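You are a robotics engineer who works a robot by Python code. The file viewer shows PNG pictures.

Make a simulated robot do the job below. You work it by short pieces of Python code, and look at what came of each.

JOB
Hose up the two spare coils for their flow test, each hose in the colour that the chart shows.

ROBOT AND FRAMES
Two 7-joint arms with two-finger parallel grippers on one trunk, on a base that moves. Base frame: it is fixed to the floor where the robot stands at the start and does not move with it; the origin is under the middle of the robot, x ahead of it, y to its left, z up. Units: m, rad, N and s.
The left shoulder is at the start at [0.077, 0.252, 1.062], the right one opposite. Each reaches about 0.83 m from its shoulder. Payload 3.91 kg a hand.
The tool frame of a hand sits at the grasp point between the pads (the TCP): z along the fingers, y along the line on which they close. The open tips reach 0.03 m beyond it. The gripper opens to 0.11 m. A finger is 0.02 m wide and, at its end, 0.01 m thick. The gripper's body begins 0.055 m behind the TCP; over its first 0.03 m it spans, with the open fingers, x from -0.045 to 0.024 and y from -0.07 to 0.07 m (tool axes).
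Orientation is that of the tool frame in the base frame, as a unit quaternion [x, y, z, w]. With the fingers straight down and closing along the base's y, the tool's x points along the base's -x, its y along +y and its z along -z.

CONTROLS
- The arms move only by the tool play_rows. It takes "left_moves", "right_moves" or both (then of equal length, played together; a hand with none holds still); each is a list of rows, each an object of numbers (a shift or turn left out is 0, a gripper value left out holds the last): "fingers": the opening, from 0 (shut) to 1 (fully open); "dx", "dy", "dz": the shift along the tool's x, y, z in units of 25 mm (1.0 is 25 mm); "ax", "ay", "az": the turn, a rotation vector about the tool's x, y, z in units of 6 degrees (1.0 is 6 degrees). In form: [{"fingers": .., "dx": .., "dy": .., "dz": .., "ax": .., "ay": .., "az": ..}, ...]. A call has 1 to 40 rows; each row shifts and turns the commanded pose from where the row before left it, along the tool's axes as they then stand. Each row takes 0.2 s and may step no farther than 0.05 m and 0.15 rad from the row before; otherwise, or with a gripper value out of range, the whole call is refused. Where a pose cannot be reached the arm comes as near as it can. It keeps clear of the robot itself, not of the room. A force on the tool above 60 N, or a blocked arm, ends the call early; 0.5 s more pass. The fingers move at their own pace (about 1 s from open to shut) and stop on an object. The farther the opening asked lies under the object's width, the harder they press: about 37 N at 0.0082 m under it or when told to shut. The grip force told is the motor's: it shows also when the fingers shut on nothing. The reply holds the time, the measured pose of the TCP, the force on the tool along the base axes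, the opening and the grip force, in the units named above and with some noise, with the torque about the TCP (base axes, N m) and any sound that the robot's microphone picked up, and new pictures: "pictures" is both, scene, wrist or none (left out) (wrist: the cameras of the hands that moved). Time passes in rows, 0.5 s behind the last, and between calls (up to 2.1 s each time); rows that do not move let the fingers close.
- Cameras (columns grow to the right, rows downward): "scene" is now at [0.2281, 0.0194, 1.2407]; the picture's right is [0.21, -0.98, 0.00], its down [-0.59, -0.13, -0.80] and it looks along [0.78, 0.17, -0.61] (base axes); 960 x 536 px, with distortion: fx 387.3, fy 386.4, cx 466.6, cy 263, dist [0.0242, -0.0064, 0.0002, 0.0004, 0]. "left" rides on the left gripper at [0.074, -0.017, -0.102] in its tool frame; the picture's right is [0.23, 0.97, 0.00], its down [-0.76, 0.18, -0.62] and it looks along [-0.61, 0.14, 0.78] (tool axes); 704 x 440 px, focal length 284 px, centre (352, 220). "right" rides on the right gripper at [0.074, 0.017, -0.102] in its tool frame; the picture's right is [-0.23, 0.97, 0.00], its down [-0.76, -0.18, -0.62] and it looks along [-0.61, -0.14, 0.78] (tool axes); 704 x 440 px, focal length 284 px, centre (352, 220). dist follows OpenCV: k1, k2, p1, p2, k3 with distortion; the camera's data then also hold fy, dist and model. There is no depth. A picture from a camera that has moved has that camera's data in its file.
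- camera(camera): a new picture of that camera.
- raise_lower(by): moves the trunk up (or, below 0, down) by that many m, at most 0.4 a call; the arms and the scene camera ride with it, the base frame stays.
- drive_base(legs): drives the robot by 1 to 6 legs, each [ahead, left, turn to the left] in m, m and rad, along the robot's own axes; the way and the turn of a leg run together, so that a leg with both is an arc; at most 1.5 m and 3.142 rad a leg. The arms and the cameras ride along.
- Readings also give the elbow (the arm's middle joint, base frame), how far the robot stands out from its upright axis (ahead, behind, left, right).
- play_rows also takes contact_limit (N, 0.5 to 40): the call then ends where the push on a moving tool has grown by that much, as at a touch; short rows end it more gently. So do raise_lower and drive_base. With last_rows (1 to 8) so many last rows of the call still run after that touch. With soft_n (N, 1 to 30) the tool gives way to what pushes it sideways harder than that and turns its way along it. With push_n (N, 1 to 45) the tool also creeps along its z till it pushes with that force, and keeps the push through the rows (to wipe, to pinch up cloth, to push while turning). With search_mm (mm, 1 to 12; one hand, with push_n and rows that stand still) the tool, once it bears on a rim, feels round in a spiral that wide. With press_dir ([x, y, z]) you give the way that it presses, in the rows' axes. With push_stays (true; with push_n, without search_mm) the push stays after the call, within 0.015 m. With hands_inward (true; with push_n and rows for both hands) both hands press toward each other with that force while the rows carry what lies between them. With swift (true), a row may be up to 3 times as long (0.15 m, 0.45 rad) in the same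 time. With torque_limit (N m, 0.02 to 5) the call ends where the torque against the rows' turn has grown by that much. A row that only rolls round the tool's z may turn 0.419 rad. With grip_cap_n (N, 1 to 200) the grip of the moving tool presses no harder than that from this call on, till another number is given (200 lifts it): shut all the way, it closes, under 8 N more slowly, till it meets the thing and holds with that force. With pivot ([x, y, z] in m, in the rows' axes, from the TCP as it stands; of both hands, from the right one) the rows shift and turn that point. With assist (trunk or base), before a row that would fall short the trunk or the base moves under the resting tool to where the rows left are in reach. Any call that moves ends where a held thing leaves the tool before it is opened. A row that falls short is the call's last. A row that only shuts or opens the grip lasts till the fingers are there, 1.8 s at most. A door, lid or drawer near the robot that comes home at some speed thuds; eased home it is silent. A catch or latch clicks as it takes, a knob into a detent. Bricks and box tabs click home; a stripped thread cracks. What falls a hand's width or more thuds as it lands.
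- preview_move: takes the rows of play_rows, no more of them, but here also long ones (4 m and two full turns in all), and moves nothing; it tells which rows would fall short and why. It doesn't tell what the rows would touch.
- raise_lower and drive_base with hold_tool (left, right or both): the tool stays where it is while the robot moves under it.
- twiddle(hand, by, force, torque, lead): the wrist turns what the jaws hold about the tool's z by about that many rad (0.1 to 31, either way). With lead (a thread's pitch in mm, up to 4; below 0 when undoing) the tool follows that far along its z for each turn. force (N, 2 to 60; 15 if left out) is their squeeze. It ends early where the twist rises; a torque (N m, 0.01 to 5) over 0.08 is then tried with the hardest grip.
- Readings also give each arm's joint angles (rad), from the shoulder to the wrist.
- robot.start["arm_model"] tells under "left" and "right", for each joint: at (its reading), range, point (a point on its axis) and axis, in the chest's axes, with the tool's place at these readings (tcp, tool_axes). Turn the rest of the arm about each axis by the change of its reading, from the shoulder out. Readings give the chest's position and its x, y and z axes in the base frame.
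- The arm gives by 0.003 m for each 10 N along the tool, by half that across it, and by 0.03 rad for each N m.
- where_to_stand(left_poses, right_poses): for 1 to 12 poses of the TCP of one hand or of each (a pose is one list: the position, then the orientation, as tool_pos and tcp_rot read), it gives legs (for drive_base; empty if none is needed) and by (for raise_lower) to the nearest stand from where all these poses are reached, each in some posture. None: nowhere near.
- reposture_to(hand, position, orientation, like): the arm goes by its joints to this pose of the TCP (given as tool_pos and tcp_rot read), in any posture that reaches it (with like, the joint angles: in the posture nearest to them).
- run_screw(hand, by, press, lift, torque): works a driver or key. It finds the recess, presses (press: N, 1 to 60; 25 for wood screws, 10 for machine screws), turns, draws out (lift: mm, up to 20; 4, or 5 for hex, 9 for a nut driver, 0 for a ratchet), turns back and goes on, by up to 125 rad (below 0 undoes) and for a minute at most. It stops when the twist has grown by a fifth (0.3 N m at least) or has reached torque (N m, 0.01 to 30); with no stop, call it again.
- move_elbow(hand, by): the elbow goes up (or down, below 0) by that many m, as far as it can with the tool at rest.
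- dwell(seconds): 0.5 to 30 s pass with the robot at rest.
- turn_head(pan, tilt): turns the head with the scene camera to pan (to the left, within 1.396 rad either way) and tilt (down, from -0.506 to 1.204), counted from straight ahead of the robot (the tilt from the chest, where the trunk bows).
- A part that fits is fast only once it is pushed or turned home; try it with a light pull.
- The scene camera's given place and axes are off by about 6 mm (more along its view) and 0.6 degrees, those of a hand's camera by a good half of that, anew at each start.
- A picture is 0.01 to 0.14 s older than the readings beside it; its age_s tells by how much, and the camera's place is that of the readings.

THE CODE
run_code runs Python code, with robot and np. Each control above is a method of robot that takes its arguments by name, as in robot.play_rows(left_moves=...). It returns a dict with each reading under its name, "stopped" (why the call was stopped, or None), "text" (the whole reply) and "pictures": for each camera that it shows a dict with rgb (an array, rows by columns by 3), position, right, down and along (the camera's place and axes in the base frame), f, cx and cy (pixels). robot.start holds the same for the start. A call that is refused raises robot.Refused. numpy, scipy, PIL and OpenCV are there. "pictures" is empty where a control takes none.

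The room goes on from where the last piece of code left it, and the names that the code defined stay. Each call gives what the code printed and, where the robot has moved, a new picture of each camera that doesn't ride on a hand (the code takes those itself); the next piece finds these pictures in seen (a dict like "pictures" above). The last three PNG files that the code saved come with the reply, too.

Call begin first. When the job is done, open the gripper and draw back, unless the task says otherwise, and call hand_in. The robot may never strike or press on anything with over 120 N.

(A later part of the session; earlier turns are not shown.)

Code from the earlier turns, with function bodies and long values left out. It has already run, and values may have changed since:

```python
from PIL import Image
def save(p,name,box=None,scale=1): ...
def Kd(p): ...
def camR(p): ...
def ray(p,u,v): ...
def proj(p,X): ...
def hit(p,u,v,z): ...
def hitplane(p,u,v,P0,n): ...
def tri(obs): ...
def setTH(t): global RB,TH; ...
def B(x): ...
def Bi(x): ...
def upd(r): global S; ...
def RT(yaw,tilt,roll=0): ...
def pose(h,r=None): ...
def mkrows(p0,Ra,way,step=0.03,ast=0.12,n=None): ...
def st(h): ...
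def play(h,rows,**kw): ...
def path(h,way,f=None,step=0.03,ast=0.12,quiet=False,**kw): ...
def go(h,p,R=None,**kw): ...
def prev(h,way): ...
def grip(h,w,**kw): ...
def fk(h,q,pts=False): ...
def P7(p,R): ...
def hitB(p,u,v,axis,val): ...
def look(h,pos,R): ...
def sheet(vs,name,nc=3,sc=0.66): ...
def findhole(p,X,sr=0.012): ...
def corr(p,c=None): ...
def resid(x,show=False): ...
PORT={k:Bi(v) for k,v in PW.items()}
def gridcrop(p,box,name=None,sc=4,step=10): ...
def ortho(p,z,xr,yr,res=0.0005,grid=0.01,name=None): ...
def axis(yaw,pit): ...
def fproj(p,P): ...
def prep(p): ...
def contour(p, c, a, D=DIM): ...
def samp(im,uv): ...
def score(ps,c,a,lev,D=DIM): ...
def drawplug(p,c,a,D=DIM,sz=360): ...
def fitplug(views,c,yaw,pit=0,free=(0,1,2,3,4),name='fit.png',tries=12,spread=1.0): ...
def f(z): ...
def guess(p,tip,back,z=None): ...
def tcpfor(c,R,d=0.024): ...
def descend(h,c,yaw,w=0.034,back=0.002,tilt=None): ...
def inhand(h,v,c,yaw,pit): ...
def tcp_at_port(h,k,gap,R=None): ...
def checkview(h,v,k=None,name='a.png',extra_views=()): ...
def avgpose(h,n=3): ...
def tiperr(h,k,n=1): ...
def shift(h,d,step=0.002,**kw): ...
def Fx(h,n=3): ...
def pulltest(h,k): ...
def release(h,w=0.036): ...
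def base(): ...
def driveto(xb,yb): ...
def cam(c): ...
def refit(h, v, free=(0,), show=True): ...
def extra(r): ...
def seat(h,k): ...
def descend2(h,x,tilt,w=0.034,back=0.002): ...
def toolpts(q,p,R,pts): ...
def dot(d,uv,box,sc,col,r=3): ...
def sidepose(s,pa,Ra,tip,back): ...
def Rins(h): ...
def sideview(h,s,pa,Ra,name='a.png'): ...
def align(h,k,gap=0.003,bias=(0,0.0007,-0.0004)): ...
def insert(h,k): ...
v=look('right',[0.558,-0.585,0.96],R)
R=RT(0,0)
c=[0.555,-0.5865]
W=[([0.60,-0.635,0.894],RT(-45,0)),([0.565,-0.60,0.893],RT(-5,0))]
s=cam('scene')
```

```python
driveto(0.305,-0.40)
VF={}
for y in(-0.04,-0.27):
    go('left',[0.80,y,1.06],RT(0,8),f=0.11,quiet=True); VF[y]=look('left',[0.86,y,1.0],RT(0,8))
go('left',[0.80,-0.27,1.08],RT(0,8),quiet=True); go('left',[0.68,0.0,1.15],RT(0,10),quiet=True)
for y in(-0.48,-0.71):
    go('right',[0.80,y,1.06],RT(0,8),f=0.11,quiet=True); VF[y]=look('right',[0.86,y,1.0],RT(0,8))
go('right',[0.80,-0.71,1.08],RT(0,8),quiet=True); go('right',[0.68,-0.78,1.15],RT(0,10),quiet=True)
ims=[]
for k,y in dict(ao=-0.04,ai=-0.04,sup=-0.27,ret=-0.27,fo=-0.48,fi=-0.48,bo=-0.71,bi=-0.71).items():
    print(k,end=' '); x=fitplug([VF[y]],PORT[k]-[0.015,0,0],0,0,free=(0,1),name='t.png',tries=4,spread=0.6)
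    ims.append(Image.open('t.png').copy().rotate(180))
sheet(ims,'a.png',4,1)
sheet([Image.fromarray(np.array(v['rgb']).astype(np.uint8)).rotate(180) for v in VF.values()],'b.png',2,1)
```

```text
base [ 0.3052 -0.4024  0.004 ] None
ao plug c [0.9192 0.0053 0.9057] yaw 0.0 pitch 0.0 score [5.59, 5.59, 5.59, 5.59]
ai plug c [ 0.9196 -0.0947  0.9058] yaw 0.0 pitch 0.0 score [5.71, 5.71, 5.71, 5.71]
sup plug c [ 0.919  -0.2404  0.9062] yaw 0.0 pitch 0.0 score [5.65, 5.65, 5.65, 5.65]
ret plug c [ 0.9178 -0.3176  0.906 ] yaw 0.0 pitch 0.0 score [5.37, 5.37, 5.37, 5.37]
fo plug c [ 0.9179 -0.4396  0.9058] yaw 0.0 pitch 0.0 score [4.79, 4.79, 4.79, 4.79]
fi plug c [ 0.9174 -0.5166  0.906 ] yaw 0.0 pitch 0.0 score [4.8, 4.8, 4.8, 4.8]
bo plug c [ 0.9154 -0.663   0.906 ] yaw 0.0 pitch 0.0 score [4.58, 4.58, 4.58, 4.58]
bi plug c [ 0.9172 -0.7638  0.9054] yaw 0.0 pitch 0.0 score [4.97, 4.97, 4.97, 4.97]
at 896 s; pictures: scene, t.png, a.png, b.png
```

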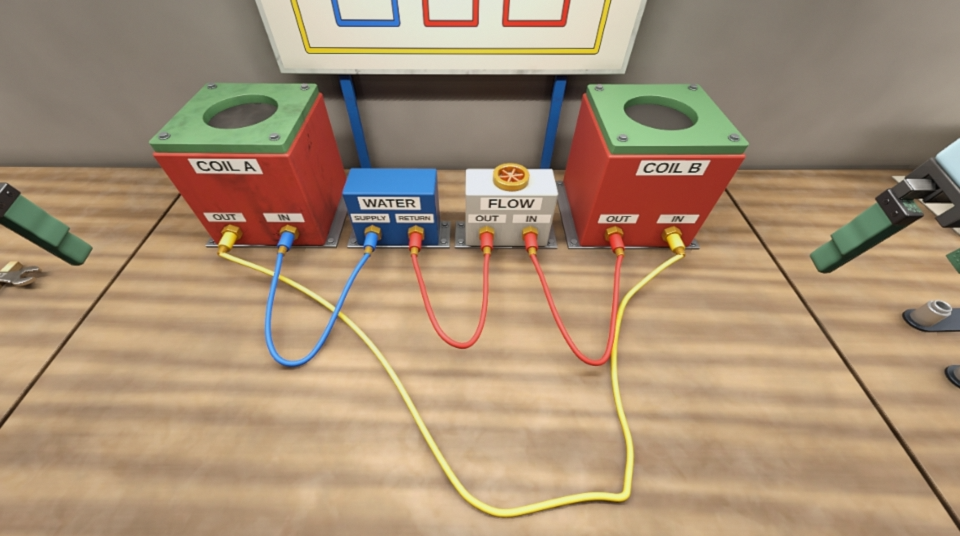

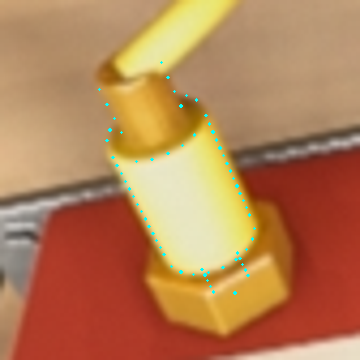

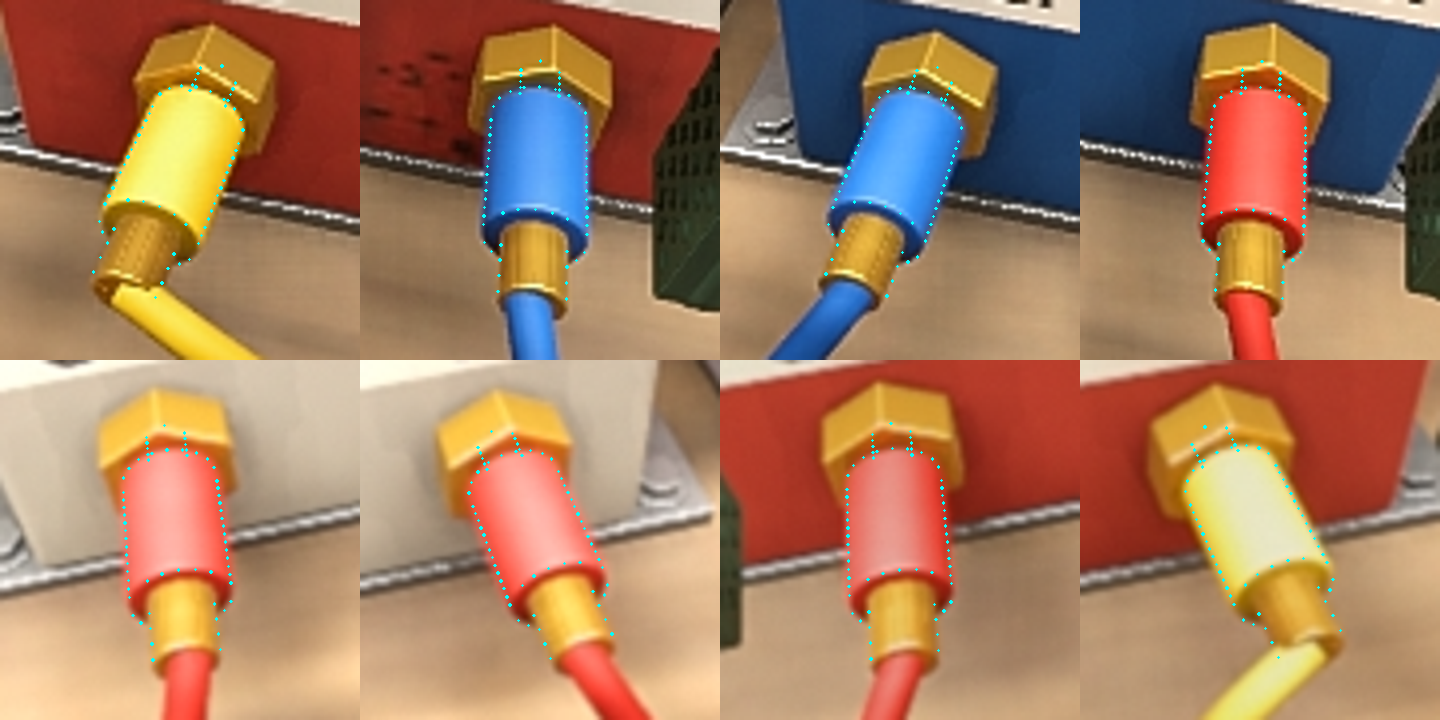

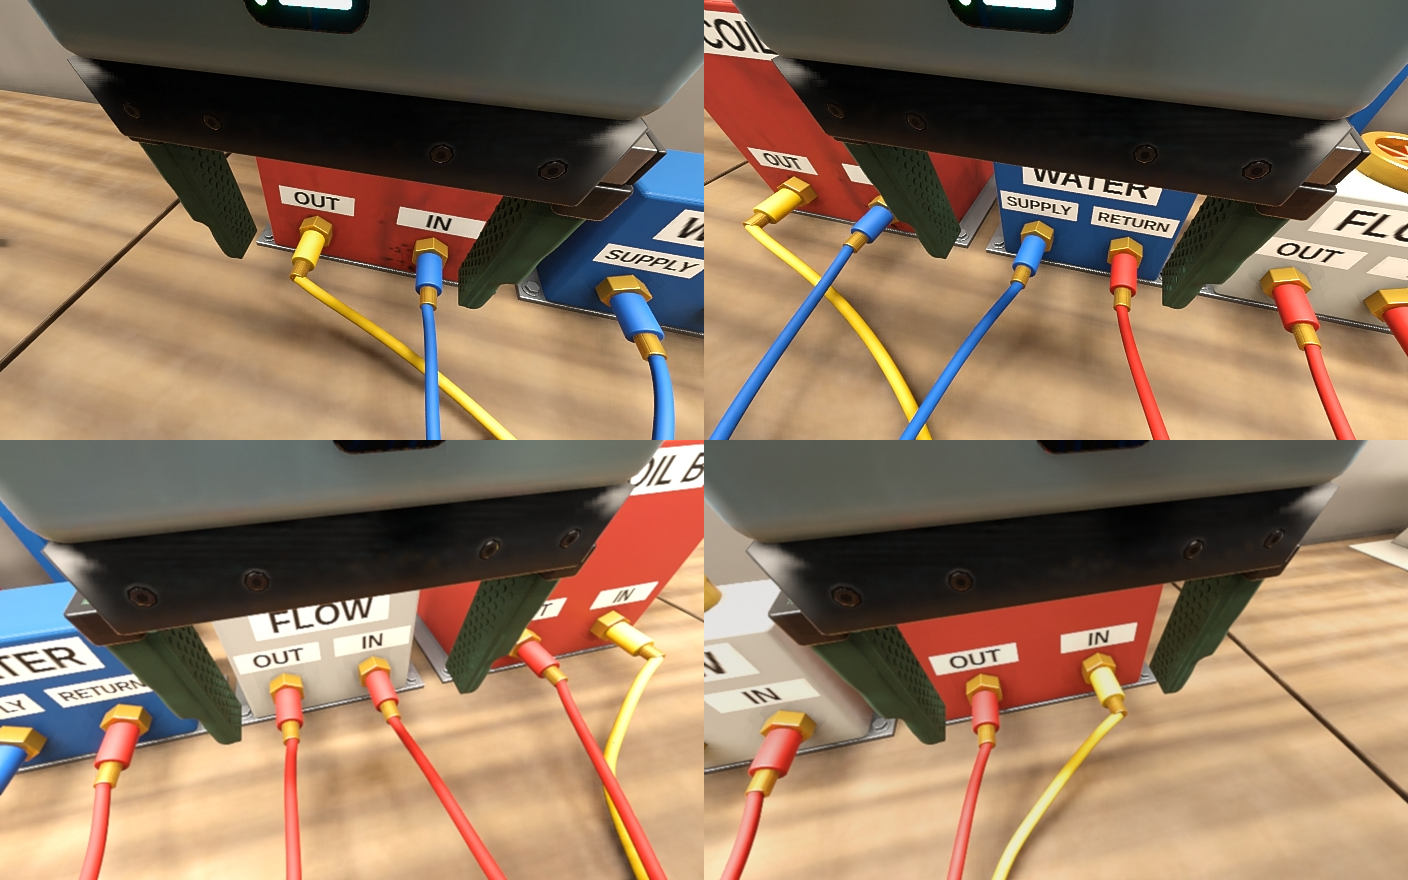

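```python
W=[([0.76,-0.62,1.10],RT(-60,10)),([0.86,-0.58,1.0],RT(-90,10))]
prev('right',W); path('right',W,f=0.06,step=0.02); play('right',[{}]*2)
a=cam('right')
b=look('right',[0.86,-0.432,1.0],RT(-90,10))
def portcrop(v,k,hw=30):
    m=proj(corr(v),B(PORT[k])); return Image.fromarray(np.array(v['rgb']).astype(np.uint8)).crop((int(m[0])-hw,int(m[1])-hw,int(m[0])+hw,int(m[1])+hw)).resize((600,600),Image.BICUBIC)
sheet([portcrop(a,'bo'),portcrop(b,'fi')],'a.png',2,1); sheet([a,b],'b.png',2,1)
```

```text
every row is in reach
right p [ 0.8618 -0.5799  0.9968] yaw -89.9 tilt 10.2 roll -0.1 F [-0.1  0.1  0. ] w 0.0597 0.1 q [1.787, 0.461, -1.571, 1.375, -1.73, 1.672, -0.656] stop None
at 902 s; pictures: scene, a.png, b.png
```

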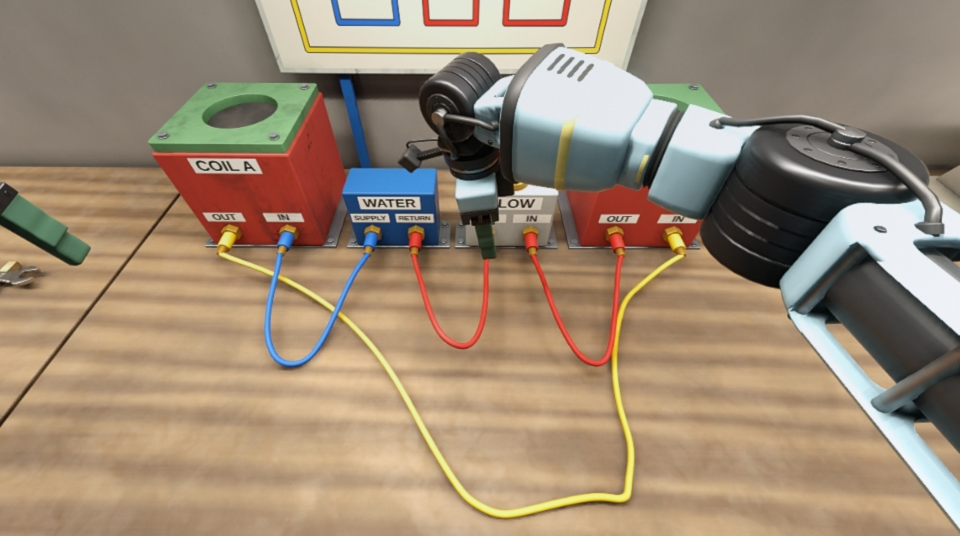

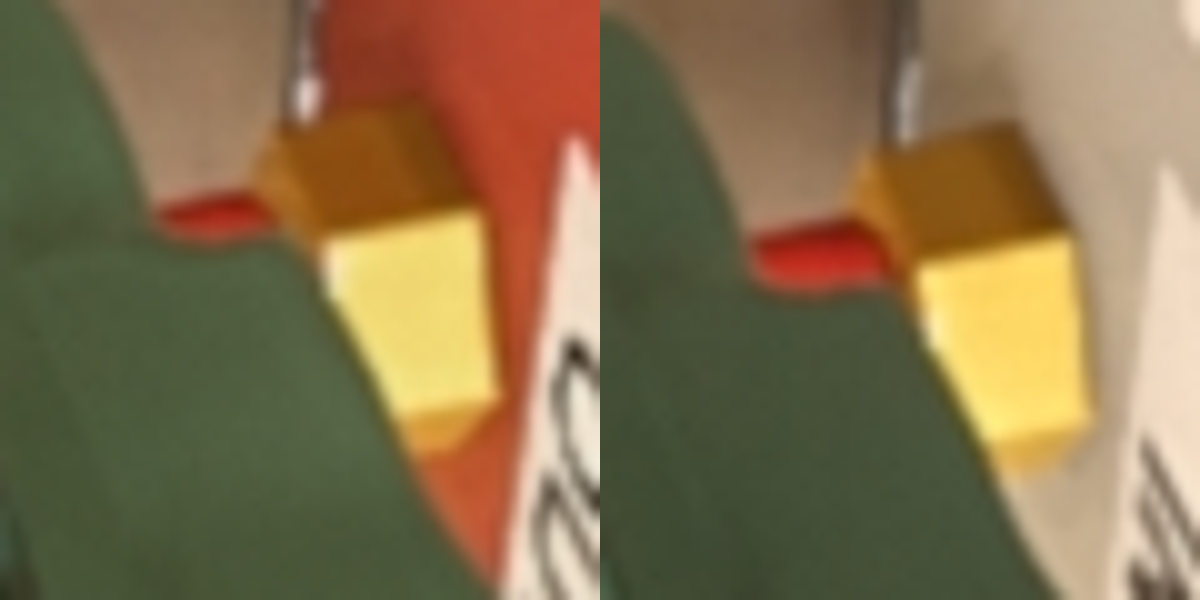

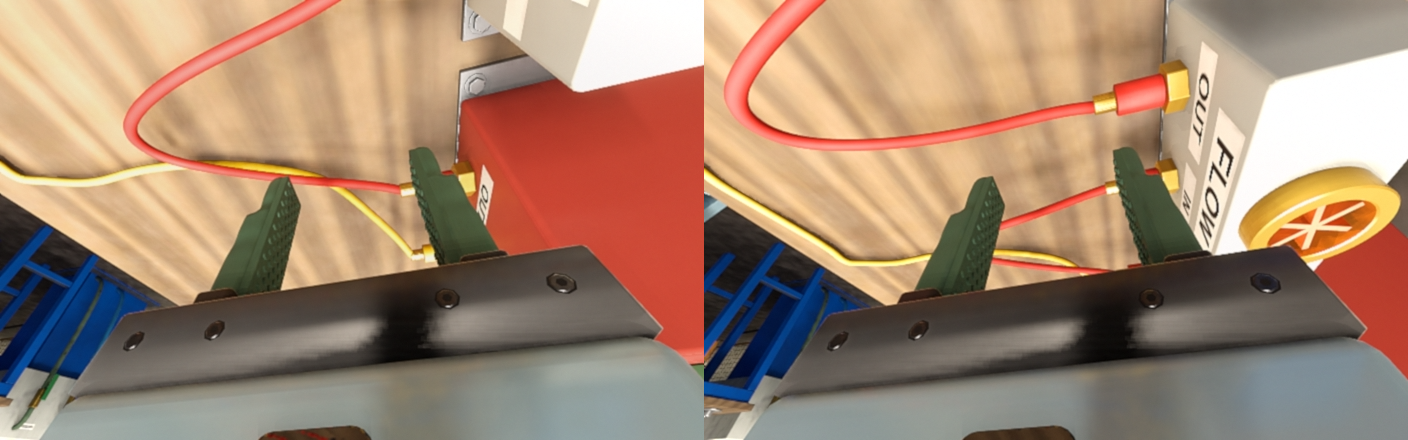

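```python
c1=look('right',[0.86,-0.508,1.0],RT(-90,10))
c2=look('right',[0.86,-0.656,1.0],RT(-90,10))
def portcrop(v,k,hw=45):
    m=proj(corr(v),B(PORT[k]-[0.012,0,0])); return Image.fromarray(np.array(v['rgb']).astype(np.uint8)).crop((int(m[0])-hw,int(m[1])-hw,int(m[0])+hw,int(m[1])+hw)).resize((480,480),Image.BICUBIC)
sheet([portcrop(b,'fo'),portcrop(c1,'fi'),portcrop(c2,'bo')],'a.png',3,1)
path('right',[([0.78,-0.68,1.10],RT(-60,10)),([0.68,-0.76,1.15],RT(0,10))],f=0.11)
```

```text
right p [ 0.6815 -0.7601  1.1504] yaw 0.1 tilt 10.4 roll 0.3 F [ 0.5  0.  -0.4] w 0.1095 0.0 q [1.99, 1.347, -1.321, 2.199, -1.454, 1.738, -2.278] stop None
at 909 s; pictures: scene, a.png
```

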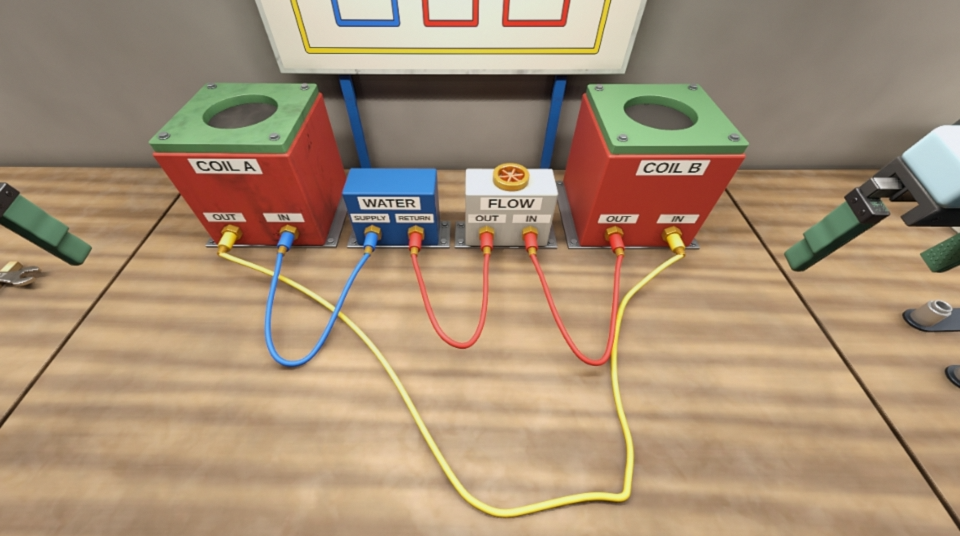

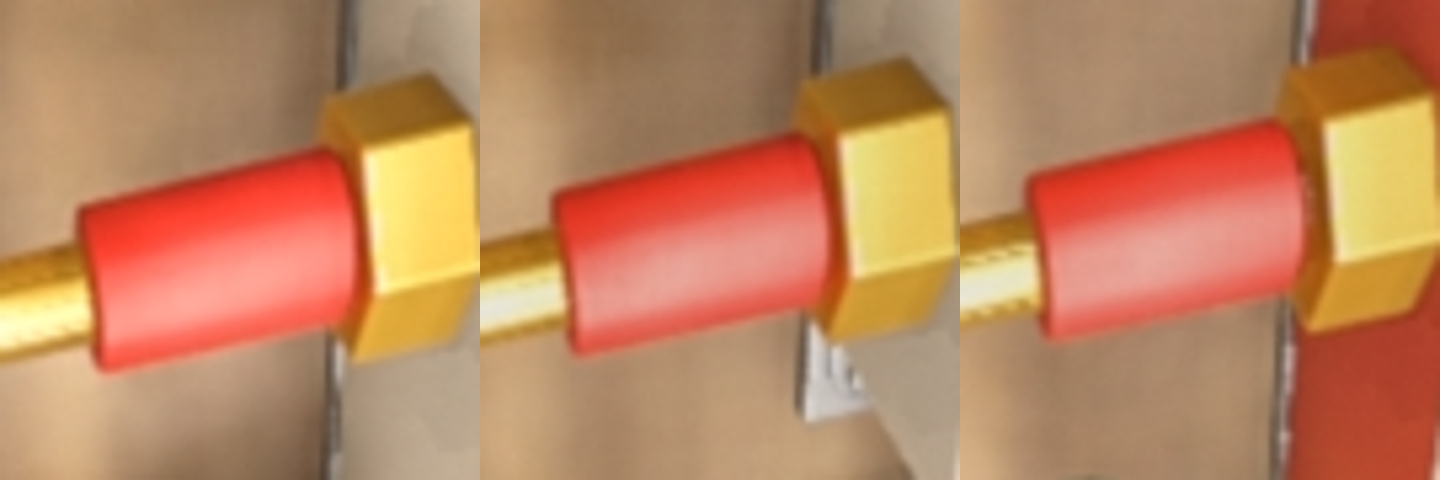

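```python
def repush(h,k):
    R=RT(0,20); c=PORT[k]+[-0.0195,0.0005,0]; t=tcpfor(c,R,0.022)
    path(h,[(t+[-0.04,0,0.10],R),(t+[-0.004,0,0.03],R)],f=0.036,step=0.02,quiet=True); play(h,[{}]*2)
    go(h,t,R,step=0.003,contact_limit=4,quiet=True)
    p,_=avgpose(h,3); shift(h,t-p,0.002)
    grip(h,0); p0,_=avgpose(h,3); print('F',Fx(h).round(1))
    for i in range(8):
        r=shift(h,[0.002,0,0],0.001); F=Fx(h); print(F.round(1),(pose(h)[0]-p0).round(4))
        if F[0]<-15: break
    print('moved',(avgpose(h,4)[0]-p0).round(4))
    shift(h,[(F[0]+5)*0.0003,0,0],0.001); print('relaxed',Fx(h).round(1))
    release(h)
repush('right','bo')
path('right',[([0.80,-0.66,1.08],RT(-45,10))],f=0.06,quiet=True)
c2=look('right',[0.86,-0.656,1.0],RT(-90,10))
c3=look('right',[0.86,-0.756,1.0],RT(-90,10))
path('right',[([0.82,-0.6,1.05],RT(-90,10))],quiet=True)
prev('right',[([0.86,-0.309,1.0],RT(-90,10))])
sheet([portcrop(c1,'fi'),portcrop(c2,'bo'),portcrop(c3,'bi')],'a.png',3,1)
```

```text
right p [ 0.9064 -0.6631  0.9261] yaw 0.0 tilt 20.0 roll -0.2 F [-0.7  2.3 -0.6] w 0.0187 37.2 q [1.637, 0.73, -1.587, 1.478, -1.983, 1.155, -2.299] stop None
F [-1.4  1.8  0.9]
[-5.   1.5 -0.5] [0.0001 0.0001 0.0003]
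[-11.5   2.3   1.1] [0.0003 0.0002 0.0004]
[-11.3   1.7   1.2] [ 0.0007 -0.0004  0.0006]
[-16.    1.4   1.3] [ 0.0011 -0.0005  0.0007]
moved [ 0.0011 -0.0004  0.0007]
relaxed [-9.2  1.9  0.8]
right p [ 0.9073 -0.6637  0.9266] yaw -0.1 tilt 19.4 roll -0.1 F [-0.9 -0.   0.1] w 0.0356 0.1 q [1.639, 0.723, -1.583, 1.463, -1.97, 1.162, -2.309] stop None
right p [ 0.8684 -0.6638  1.0364] yaw -0.0 tilt 20.2 roll -0.1 F [-0.2  0.3  0.4] w 0.0356 0.0 q [1.794, 0.846, -1.506, 1.724, -1.885, 1.374, -2.236] stop None
right hand would fall short: row 5 (row 5: the arm would meet the robot's body; short by 0.021 m and 0.0 rad; no clear posture reaches the last pose from here; it does with the base 0.1 m ahead and 0.0 to the left; it does with the tool turned by [0.262, -0.052, 0.035] rad about the base axes; with assist the robot looks for a place from which the rows are in reach)
at 941 s; pictures: scene, a.png
```

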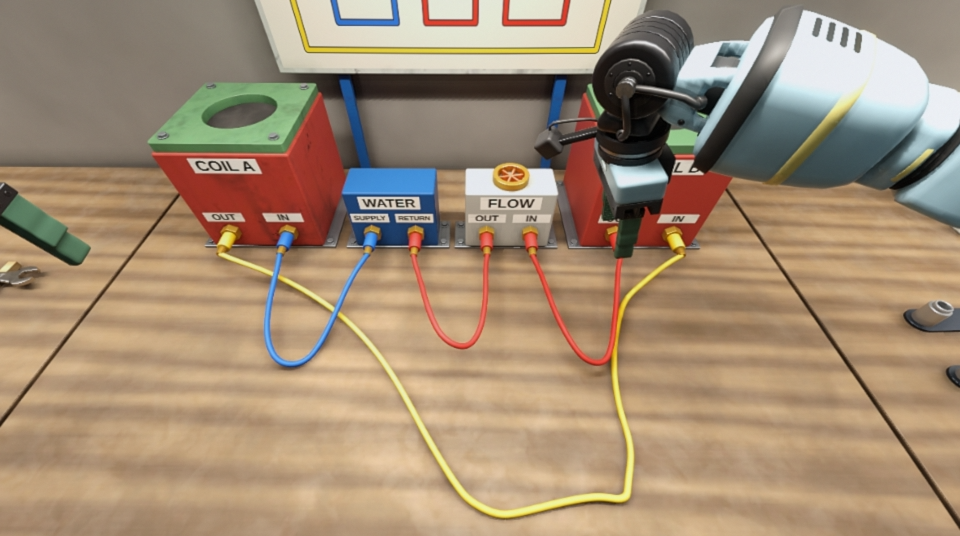

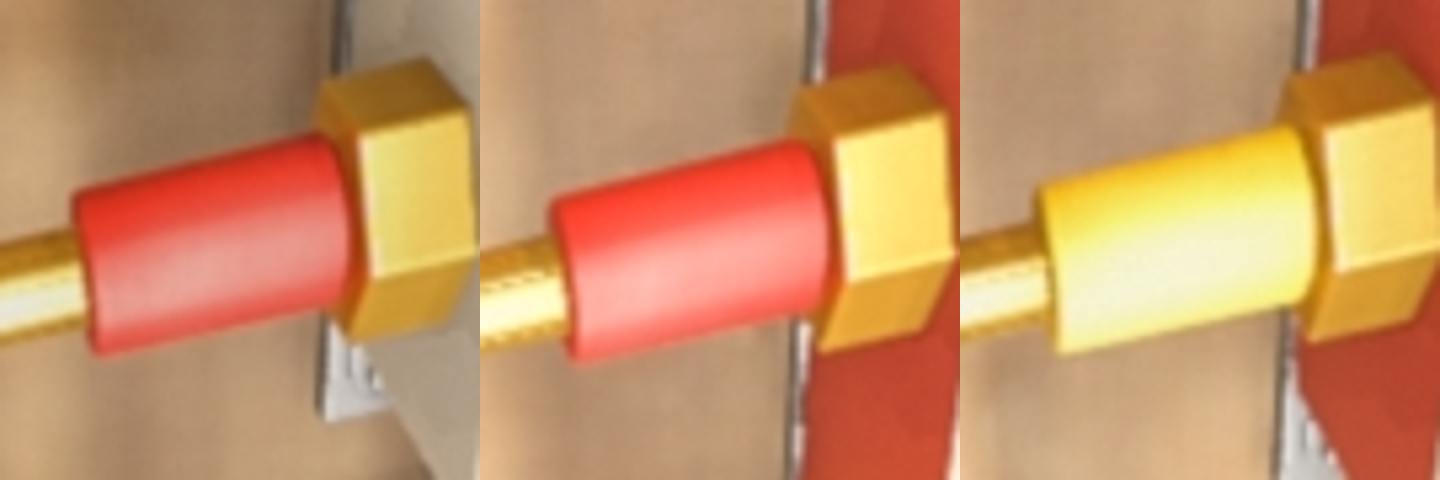

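```python
path('right',[([0.76,-0.68,1.10],RT(-50,10)),([0.68,-0.76,1.15],RT(0,10))],f=0.11,quiet=True)
W=[([0.78,-0.10,1.10],RT(60,10)),([0.86,0.006-0.008,1.0],RT(90,10))]
prev('left',W+[([0.86,-0.325,1.0],RT(90,10))]); path('left',W,f=0.06,step=0.02,quiet=True)
ims=[]
for k in('ao','ai','sup','ret'):
    v=look('left',[0.86,PORT[k][1]-0.008,1.0],RT(90,10)); ims.append(portcrop(v,k))
sheet(ims,'a.png',4,0.8)
path('left',[([0.78,-0.20,1.10],RT(60,10)),([0.68,0.0,1.15],RT(0,10))],f=0.11)
```

```text
every row is in reach
left p [0.6809 0.0018 1.1502] yaw -0.1 tilt 9.8 roll -0.1 F [-0.1  0.3  0. ] w 0.1101 0.1 q [2.217, 1.424, -1.588, 2.129, -1.452, 1.703, -2.431] stop None
at 958 s; pictures: scene, a.png
```

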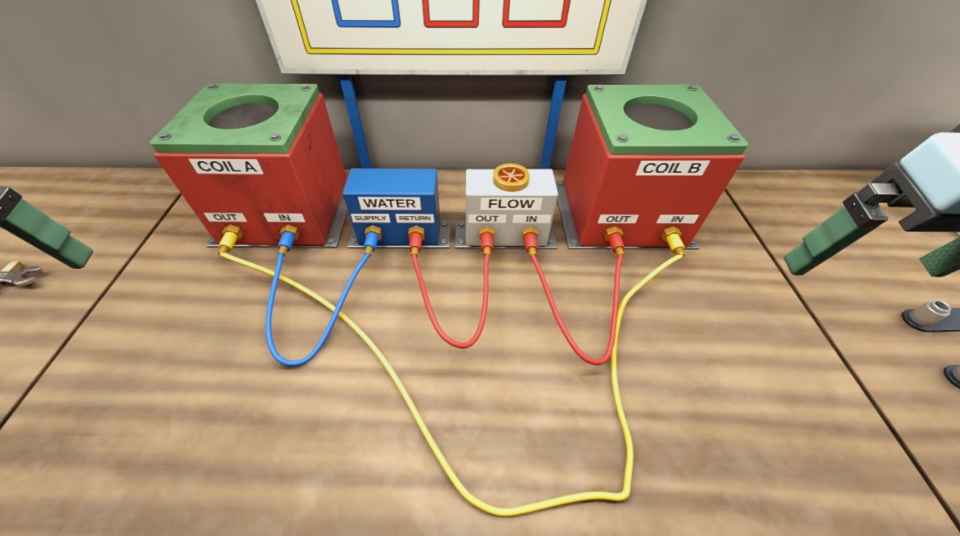

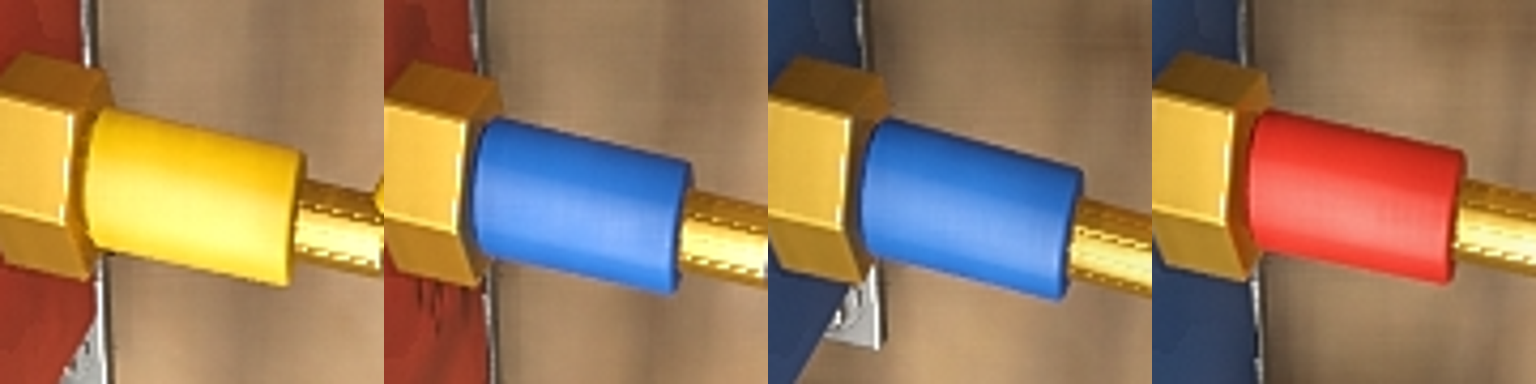

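```python
repush('left','ao')
path('left',[([0.80,-0.03,1.08],RT(45,10))],f=0.06,quiet=True)
v=look('left',[0.86,PORT['ao'][1]-0.008,1.0],RT(90,10))
sheet([ims[0],portcrop(v,'ao')],'a.png',2,0.8)
path('left',[([0.78,-0.02,1.10],RT(60,10)),([0.68,0.0,1.15],RT(0,10))],f=0.11)
driveto(0.08,-0.38)
r=upd(robot.turn_head(pan=0,tilt=0.6))
upd(robot.dwell(seconds=3)); st('left'); st('right')
```

```text
left p [0.9055 0.0072 0.9276] yaw -0.2 tilt 20.0 roll -0.0 F [-0.8 -3.5 -0.4] w 0.0186 36.9 q [1.758, 0.923, -1.784, 1.337, -1.728, 0.962, -2.655] stop None
F [-1.  -2.7 -0.3]
[-5.9 -1.7  1.8] [ 0.0001 -0.0001  0.    ]
[-5.5 -3.   0. ] [ 0.0002 -0.0001  0.0002]
[-11.5  -2.4   2.5] [ 0.0004 -0.0001  0.0003]
[-15.   -3.1   2.7] [ 0.0014 -0.0003 -0.0001]
[-21.2  -4.    5.4] [ 0.0015 -0.0004  0.    ]
moved [ 0.0015 -0.0004  0.    ]
relaxed [-9.8 -2.6  1. ]
left p [0.9068 0.0068 0.9274] yaw 0.2 tilt 19.1 roll -0.1 F [ 0.1 -0.7  0.2] w 0.0363 0.0 q [1.758, 0.915, -1.778, 1.325, -1.717, 0.979, -2.66] stop None
left p [0.8687 0.0074 1.0347] yaw 0.1 tilt 20.0 roll 0.0 F [-0.2  1.2 -0.1] w 0.0363 0.1 q [1.932, 1.075, -1.707, 1.588, -1.712, 1.201, -2.595] stop None
left p [0.6803 0.0016 1.1501] yaw 0.0 tilt 10.4 roll -0.2 F [0.1 1.2 0.5] w 0.1099 0.0 q [2.149, 1.429, -1.529, 2.135, -1.463, 1.7, -2.431] stop None
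base [ 0.0776 -0.3766 -0.003 ] None
left p [0.4535 0.0211 1.1502] yaw -0.1 tilt 10.2 roll -0.2 F [-0.1  0.7  0. ] w 0.1099 0.1 q [2.149, 1.428, -1.529, 2.135, -1.463, 1.7, -2.426] stop None
right p [ 0.4485 -0.7413  1.1473] yaw -0.7 tilt 10.3 roll 0.3 F [-0.2 -0.5  0.1] w 0.1099 0.2 q [1.948, 1.356, -1.307, 2.201, -1.468, 1.731, -2.281] stop None
at 997 s; pictures: scene, a.png
```

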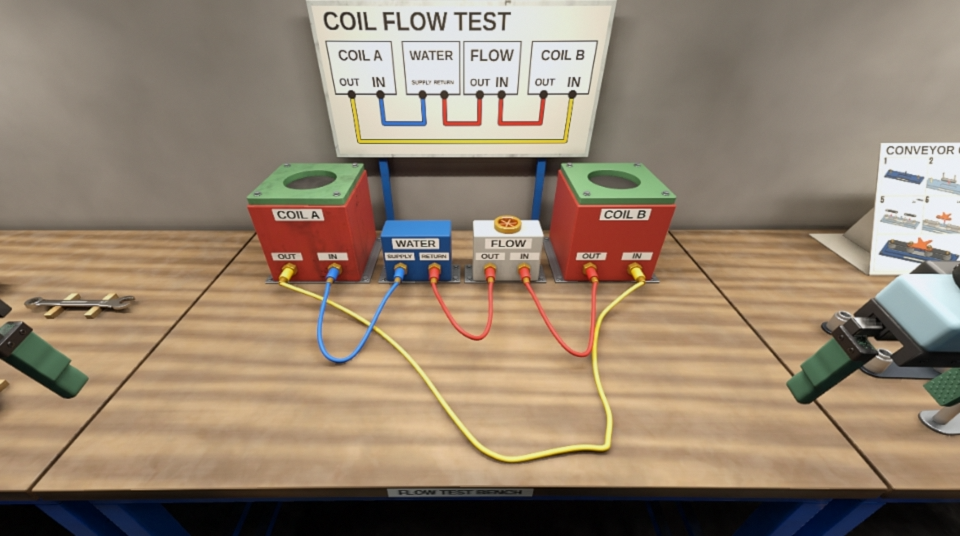

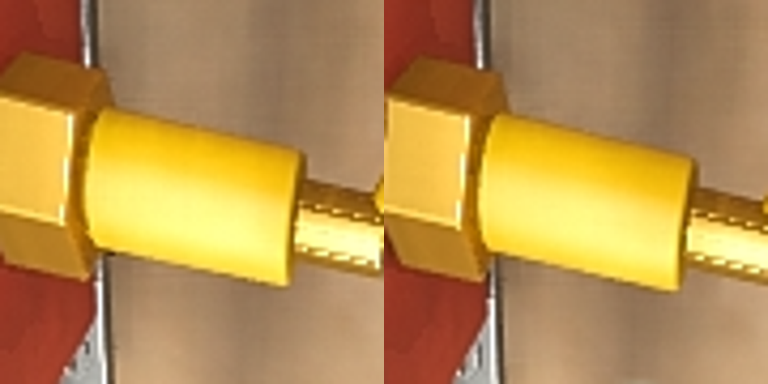

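```python
import io,contextlib
driveto(0.305,-0.38)
def quiet_repush(h,k):
    b=io.StringIO()
    with contextlib.redirect_stdout(b): repush(h,k)
    L=b.getvalue().split('\n'); print(k,[l for l in L if l.startswith(('moved','F ','relaxed')) or '>>' in l])
for k in('ai','sup','ret'): quiet_repush('left',k)
path('left',[([0.76,-0.2,1.10],RT(0,15)),([0.68,0.0,1.15],RT(0,10))],f=0.11,quiet=True)
for k in('bi','fi','fo'): quiet_repush('right',k)
path('right',[([0.76,-0.55,1.10],RT(0,15)),([0.68,-0.76,1.15],RT(0,10))],f=0.11,quiet=True)
r=upd(robot.turn_head(pan=0,tilt=0.75)); upd(robot.dwell(seconds=2))
s=cam('scene'); save(s,'a.png',(180,190,760,330),2.5)
driveto(0.10,-0.38)
r=upd(robot.turn_head(pan=0,tilt=0.6)); st('left'); st('right')
```

```text
base [ 0.3071 -0.3804 -0.003 ] None
ai ['F [-0.9 -1.  -0.1]', 'moved [ 0.0004 -0.      0.0004]', 'relaxed [-11.5  -1.1   1.4]']
sup ['F [-1.4  2.4  0.7]', 'moved [ 0.0014 -0.      0.0016]', 'relaxed [-12.4   2.7  -0.7]']
ret ['F [-0.2 -1.4 -0.8]', 'moved [0.0009 0.0004 0.0006]', 'relaxed [-9.  -1.6 -0.6]']
bi ['F [-0.4  0.7 -1. ]', 'moved [-0.0013  0.0006  0.0003]', 'relaxed [-8.   1.3 -0.1]']
fi ['F [-1.  -3.3  1. ]', 'moved [0.0004 0.0002 0.0005]', 'relaxed [-9.  -4.4  1.2]']
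fo ['F [-0.4  0.4 -0.3]', 'moved [ 0.0004 -0.      0.0005]', 'relaxed [-9.8 -1.5  0.3]']
base [ 0.1042 -0.3817 -0.01  ] None
left p [ 0.4772 -0.0007  1.1467] yaw 0.1 tilt 9.9 roll -0.3 F [ 0.9  0.6 -0.6] w 0.1099 0.1 q [2.021, 1.408, -1.393, 2.182, -1.461, 1.717, -2.353] stop None
right p [ 0.4782 -0.7575  1.1519] yaw 0.3 tilt 9.8 roll -0.4 F [-0.6  0.3  0.5] w 0.1095 0.0 q [1.854, 1.356, -1.192, 2.162, -1.477, 1.778, -2.344] stop None
at 1152 s; pictures: scene, a.png
```

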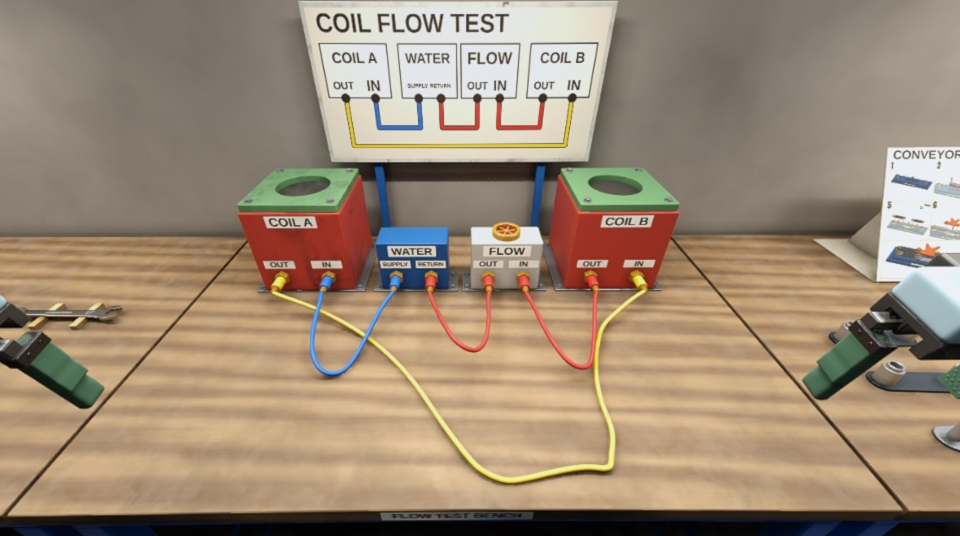

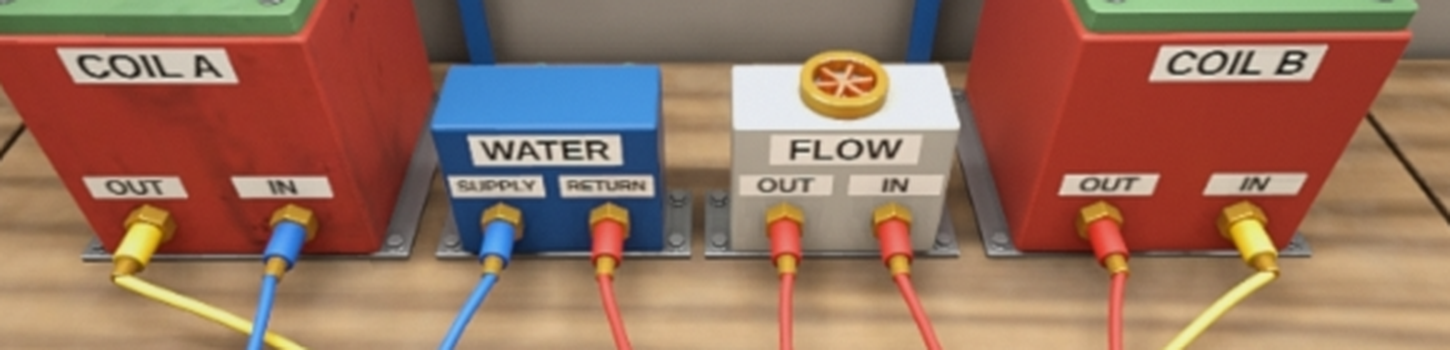

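Request:
hand_in()

```text
Handed in.
```

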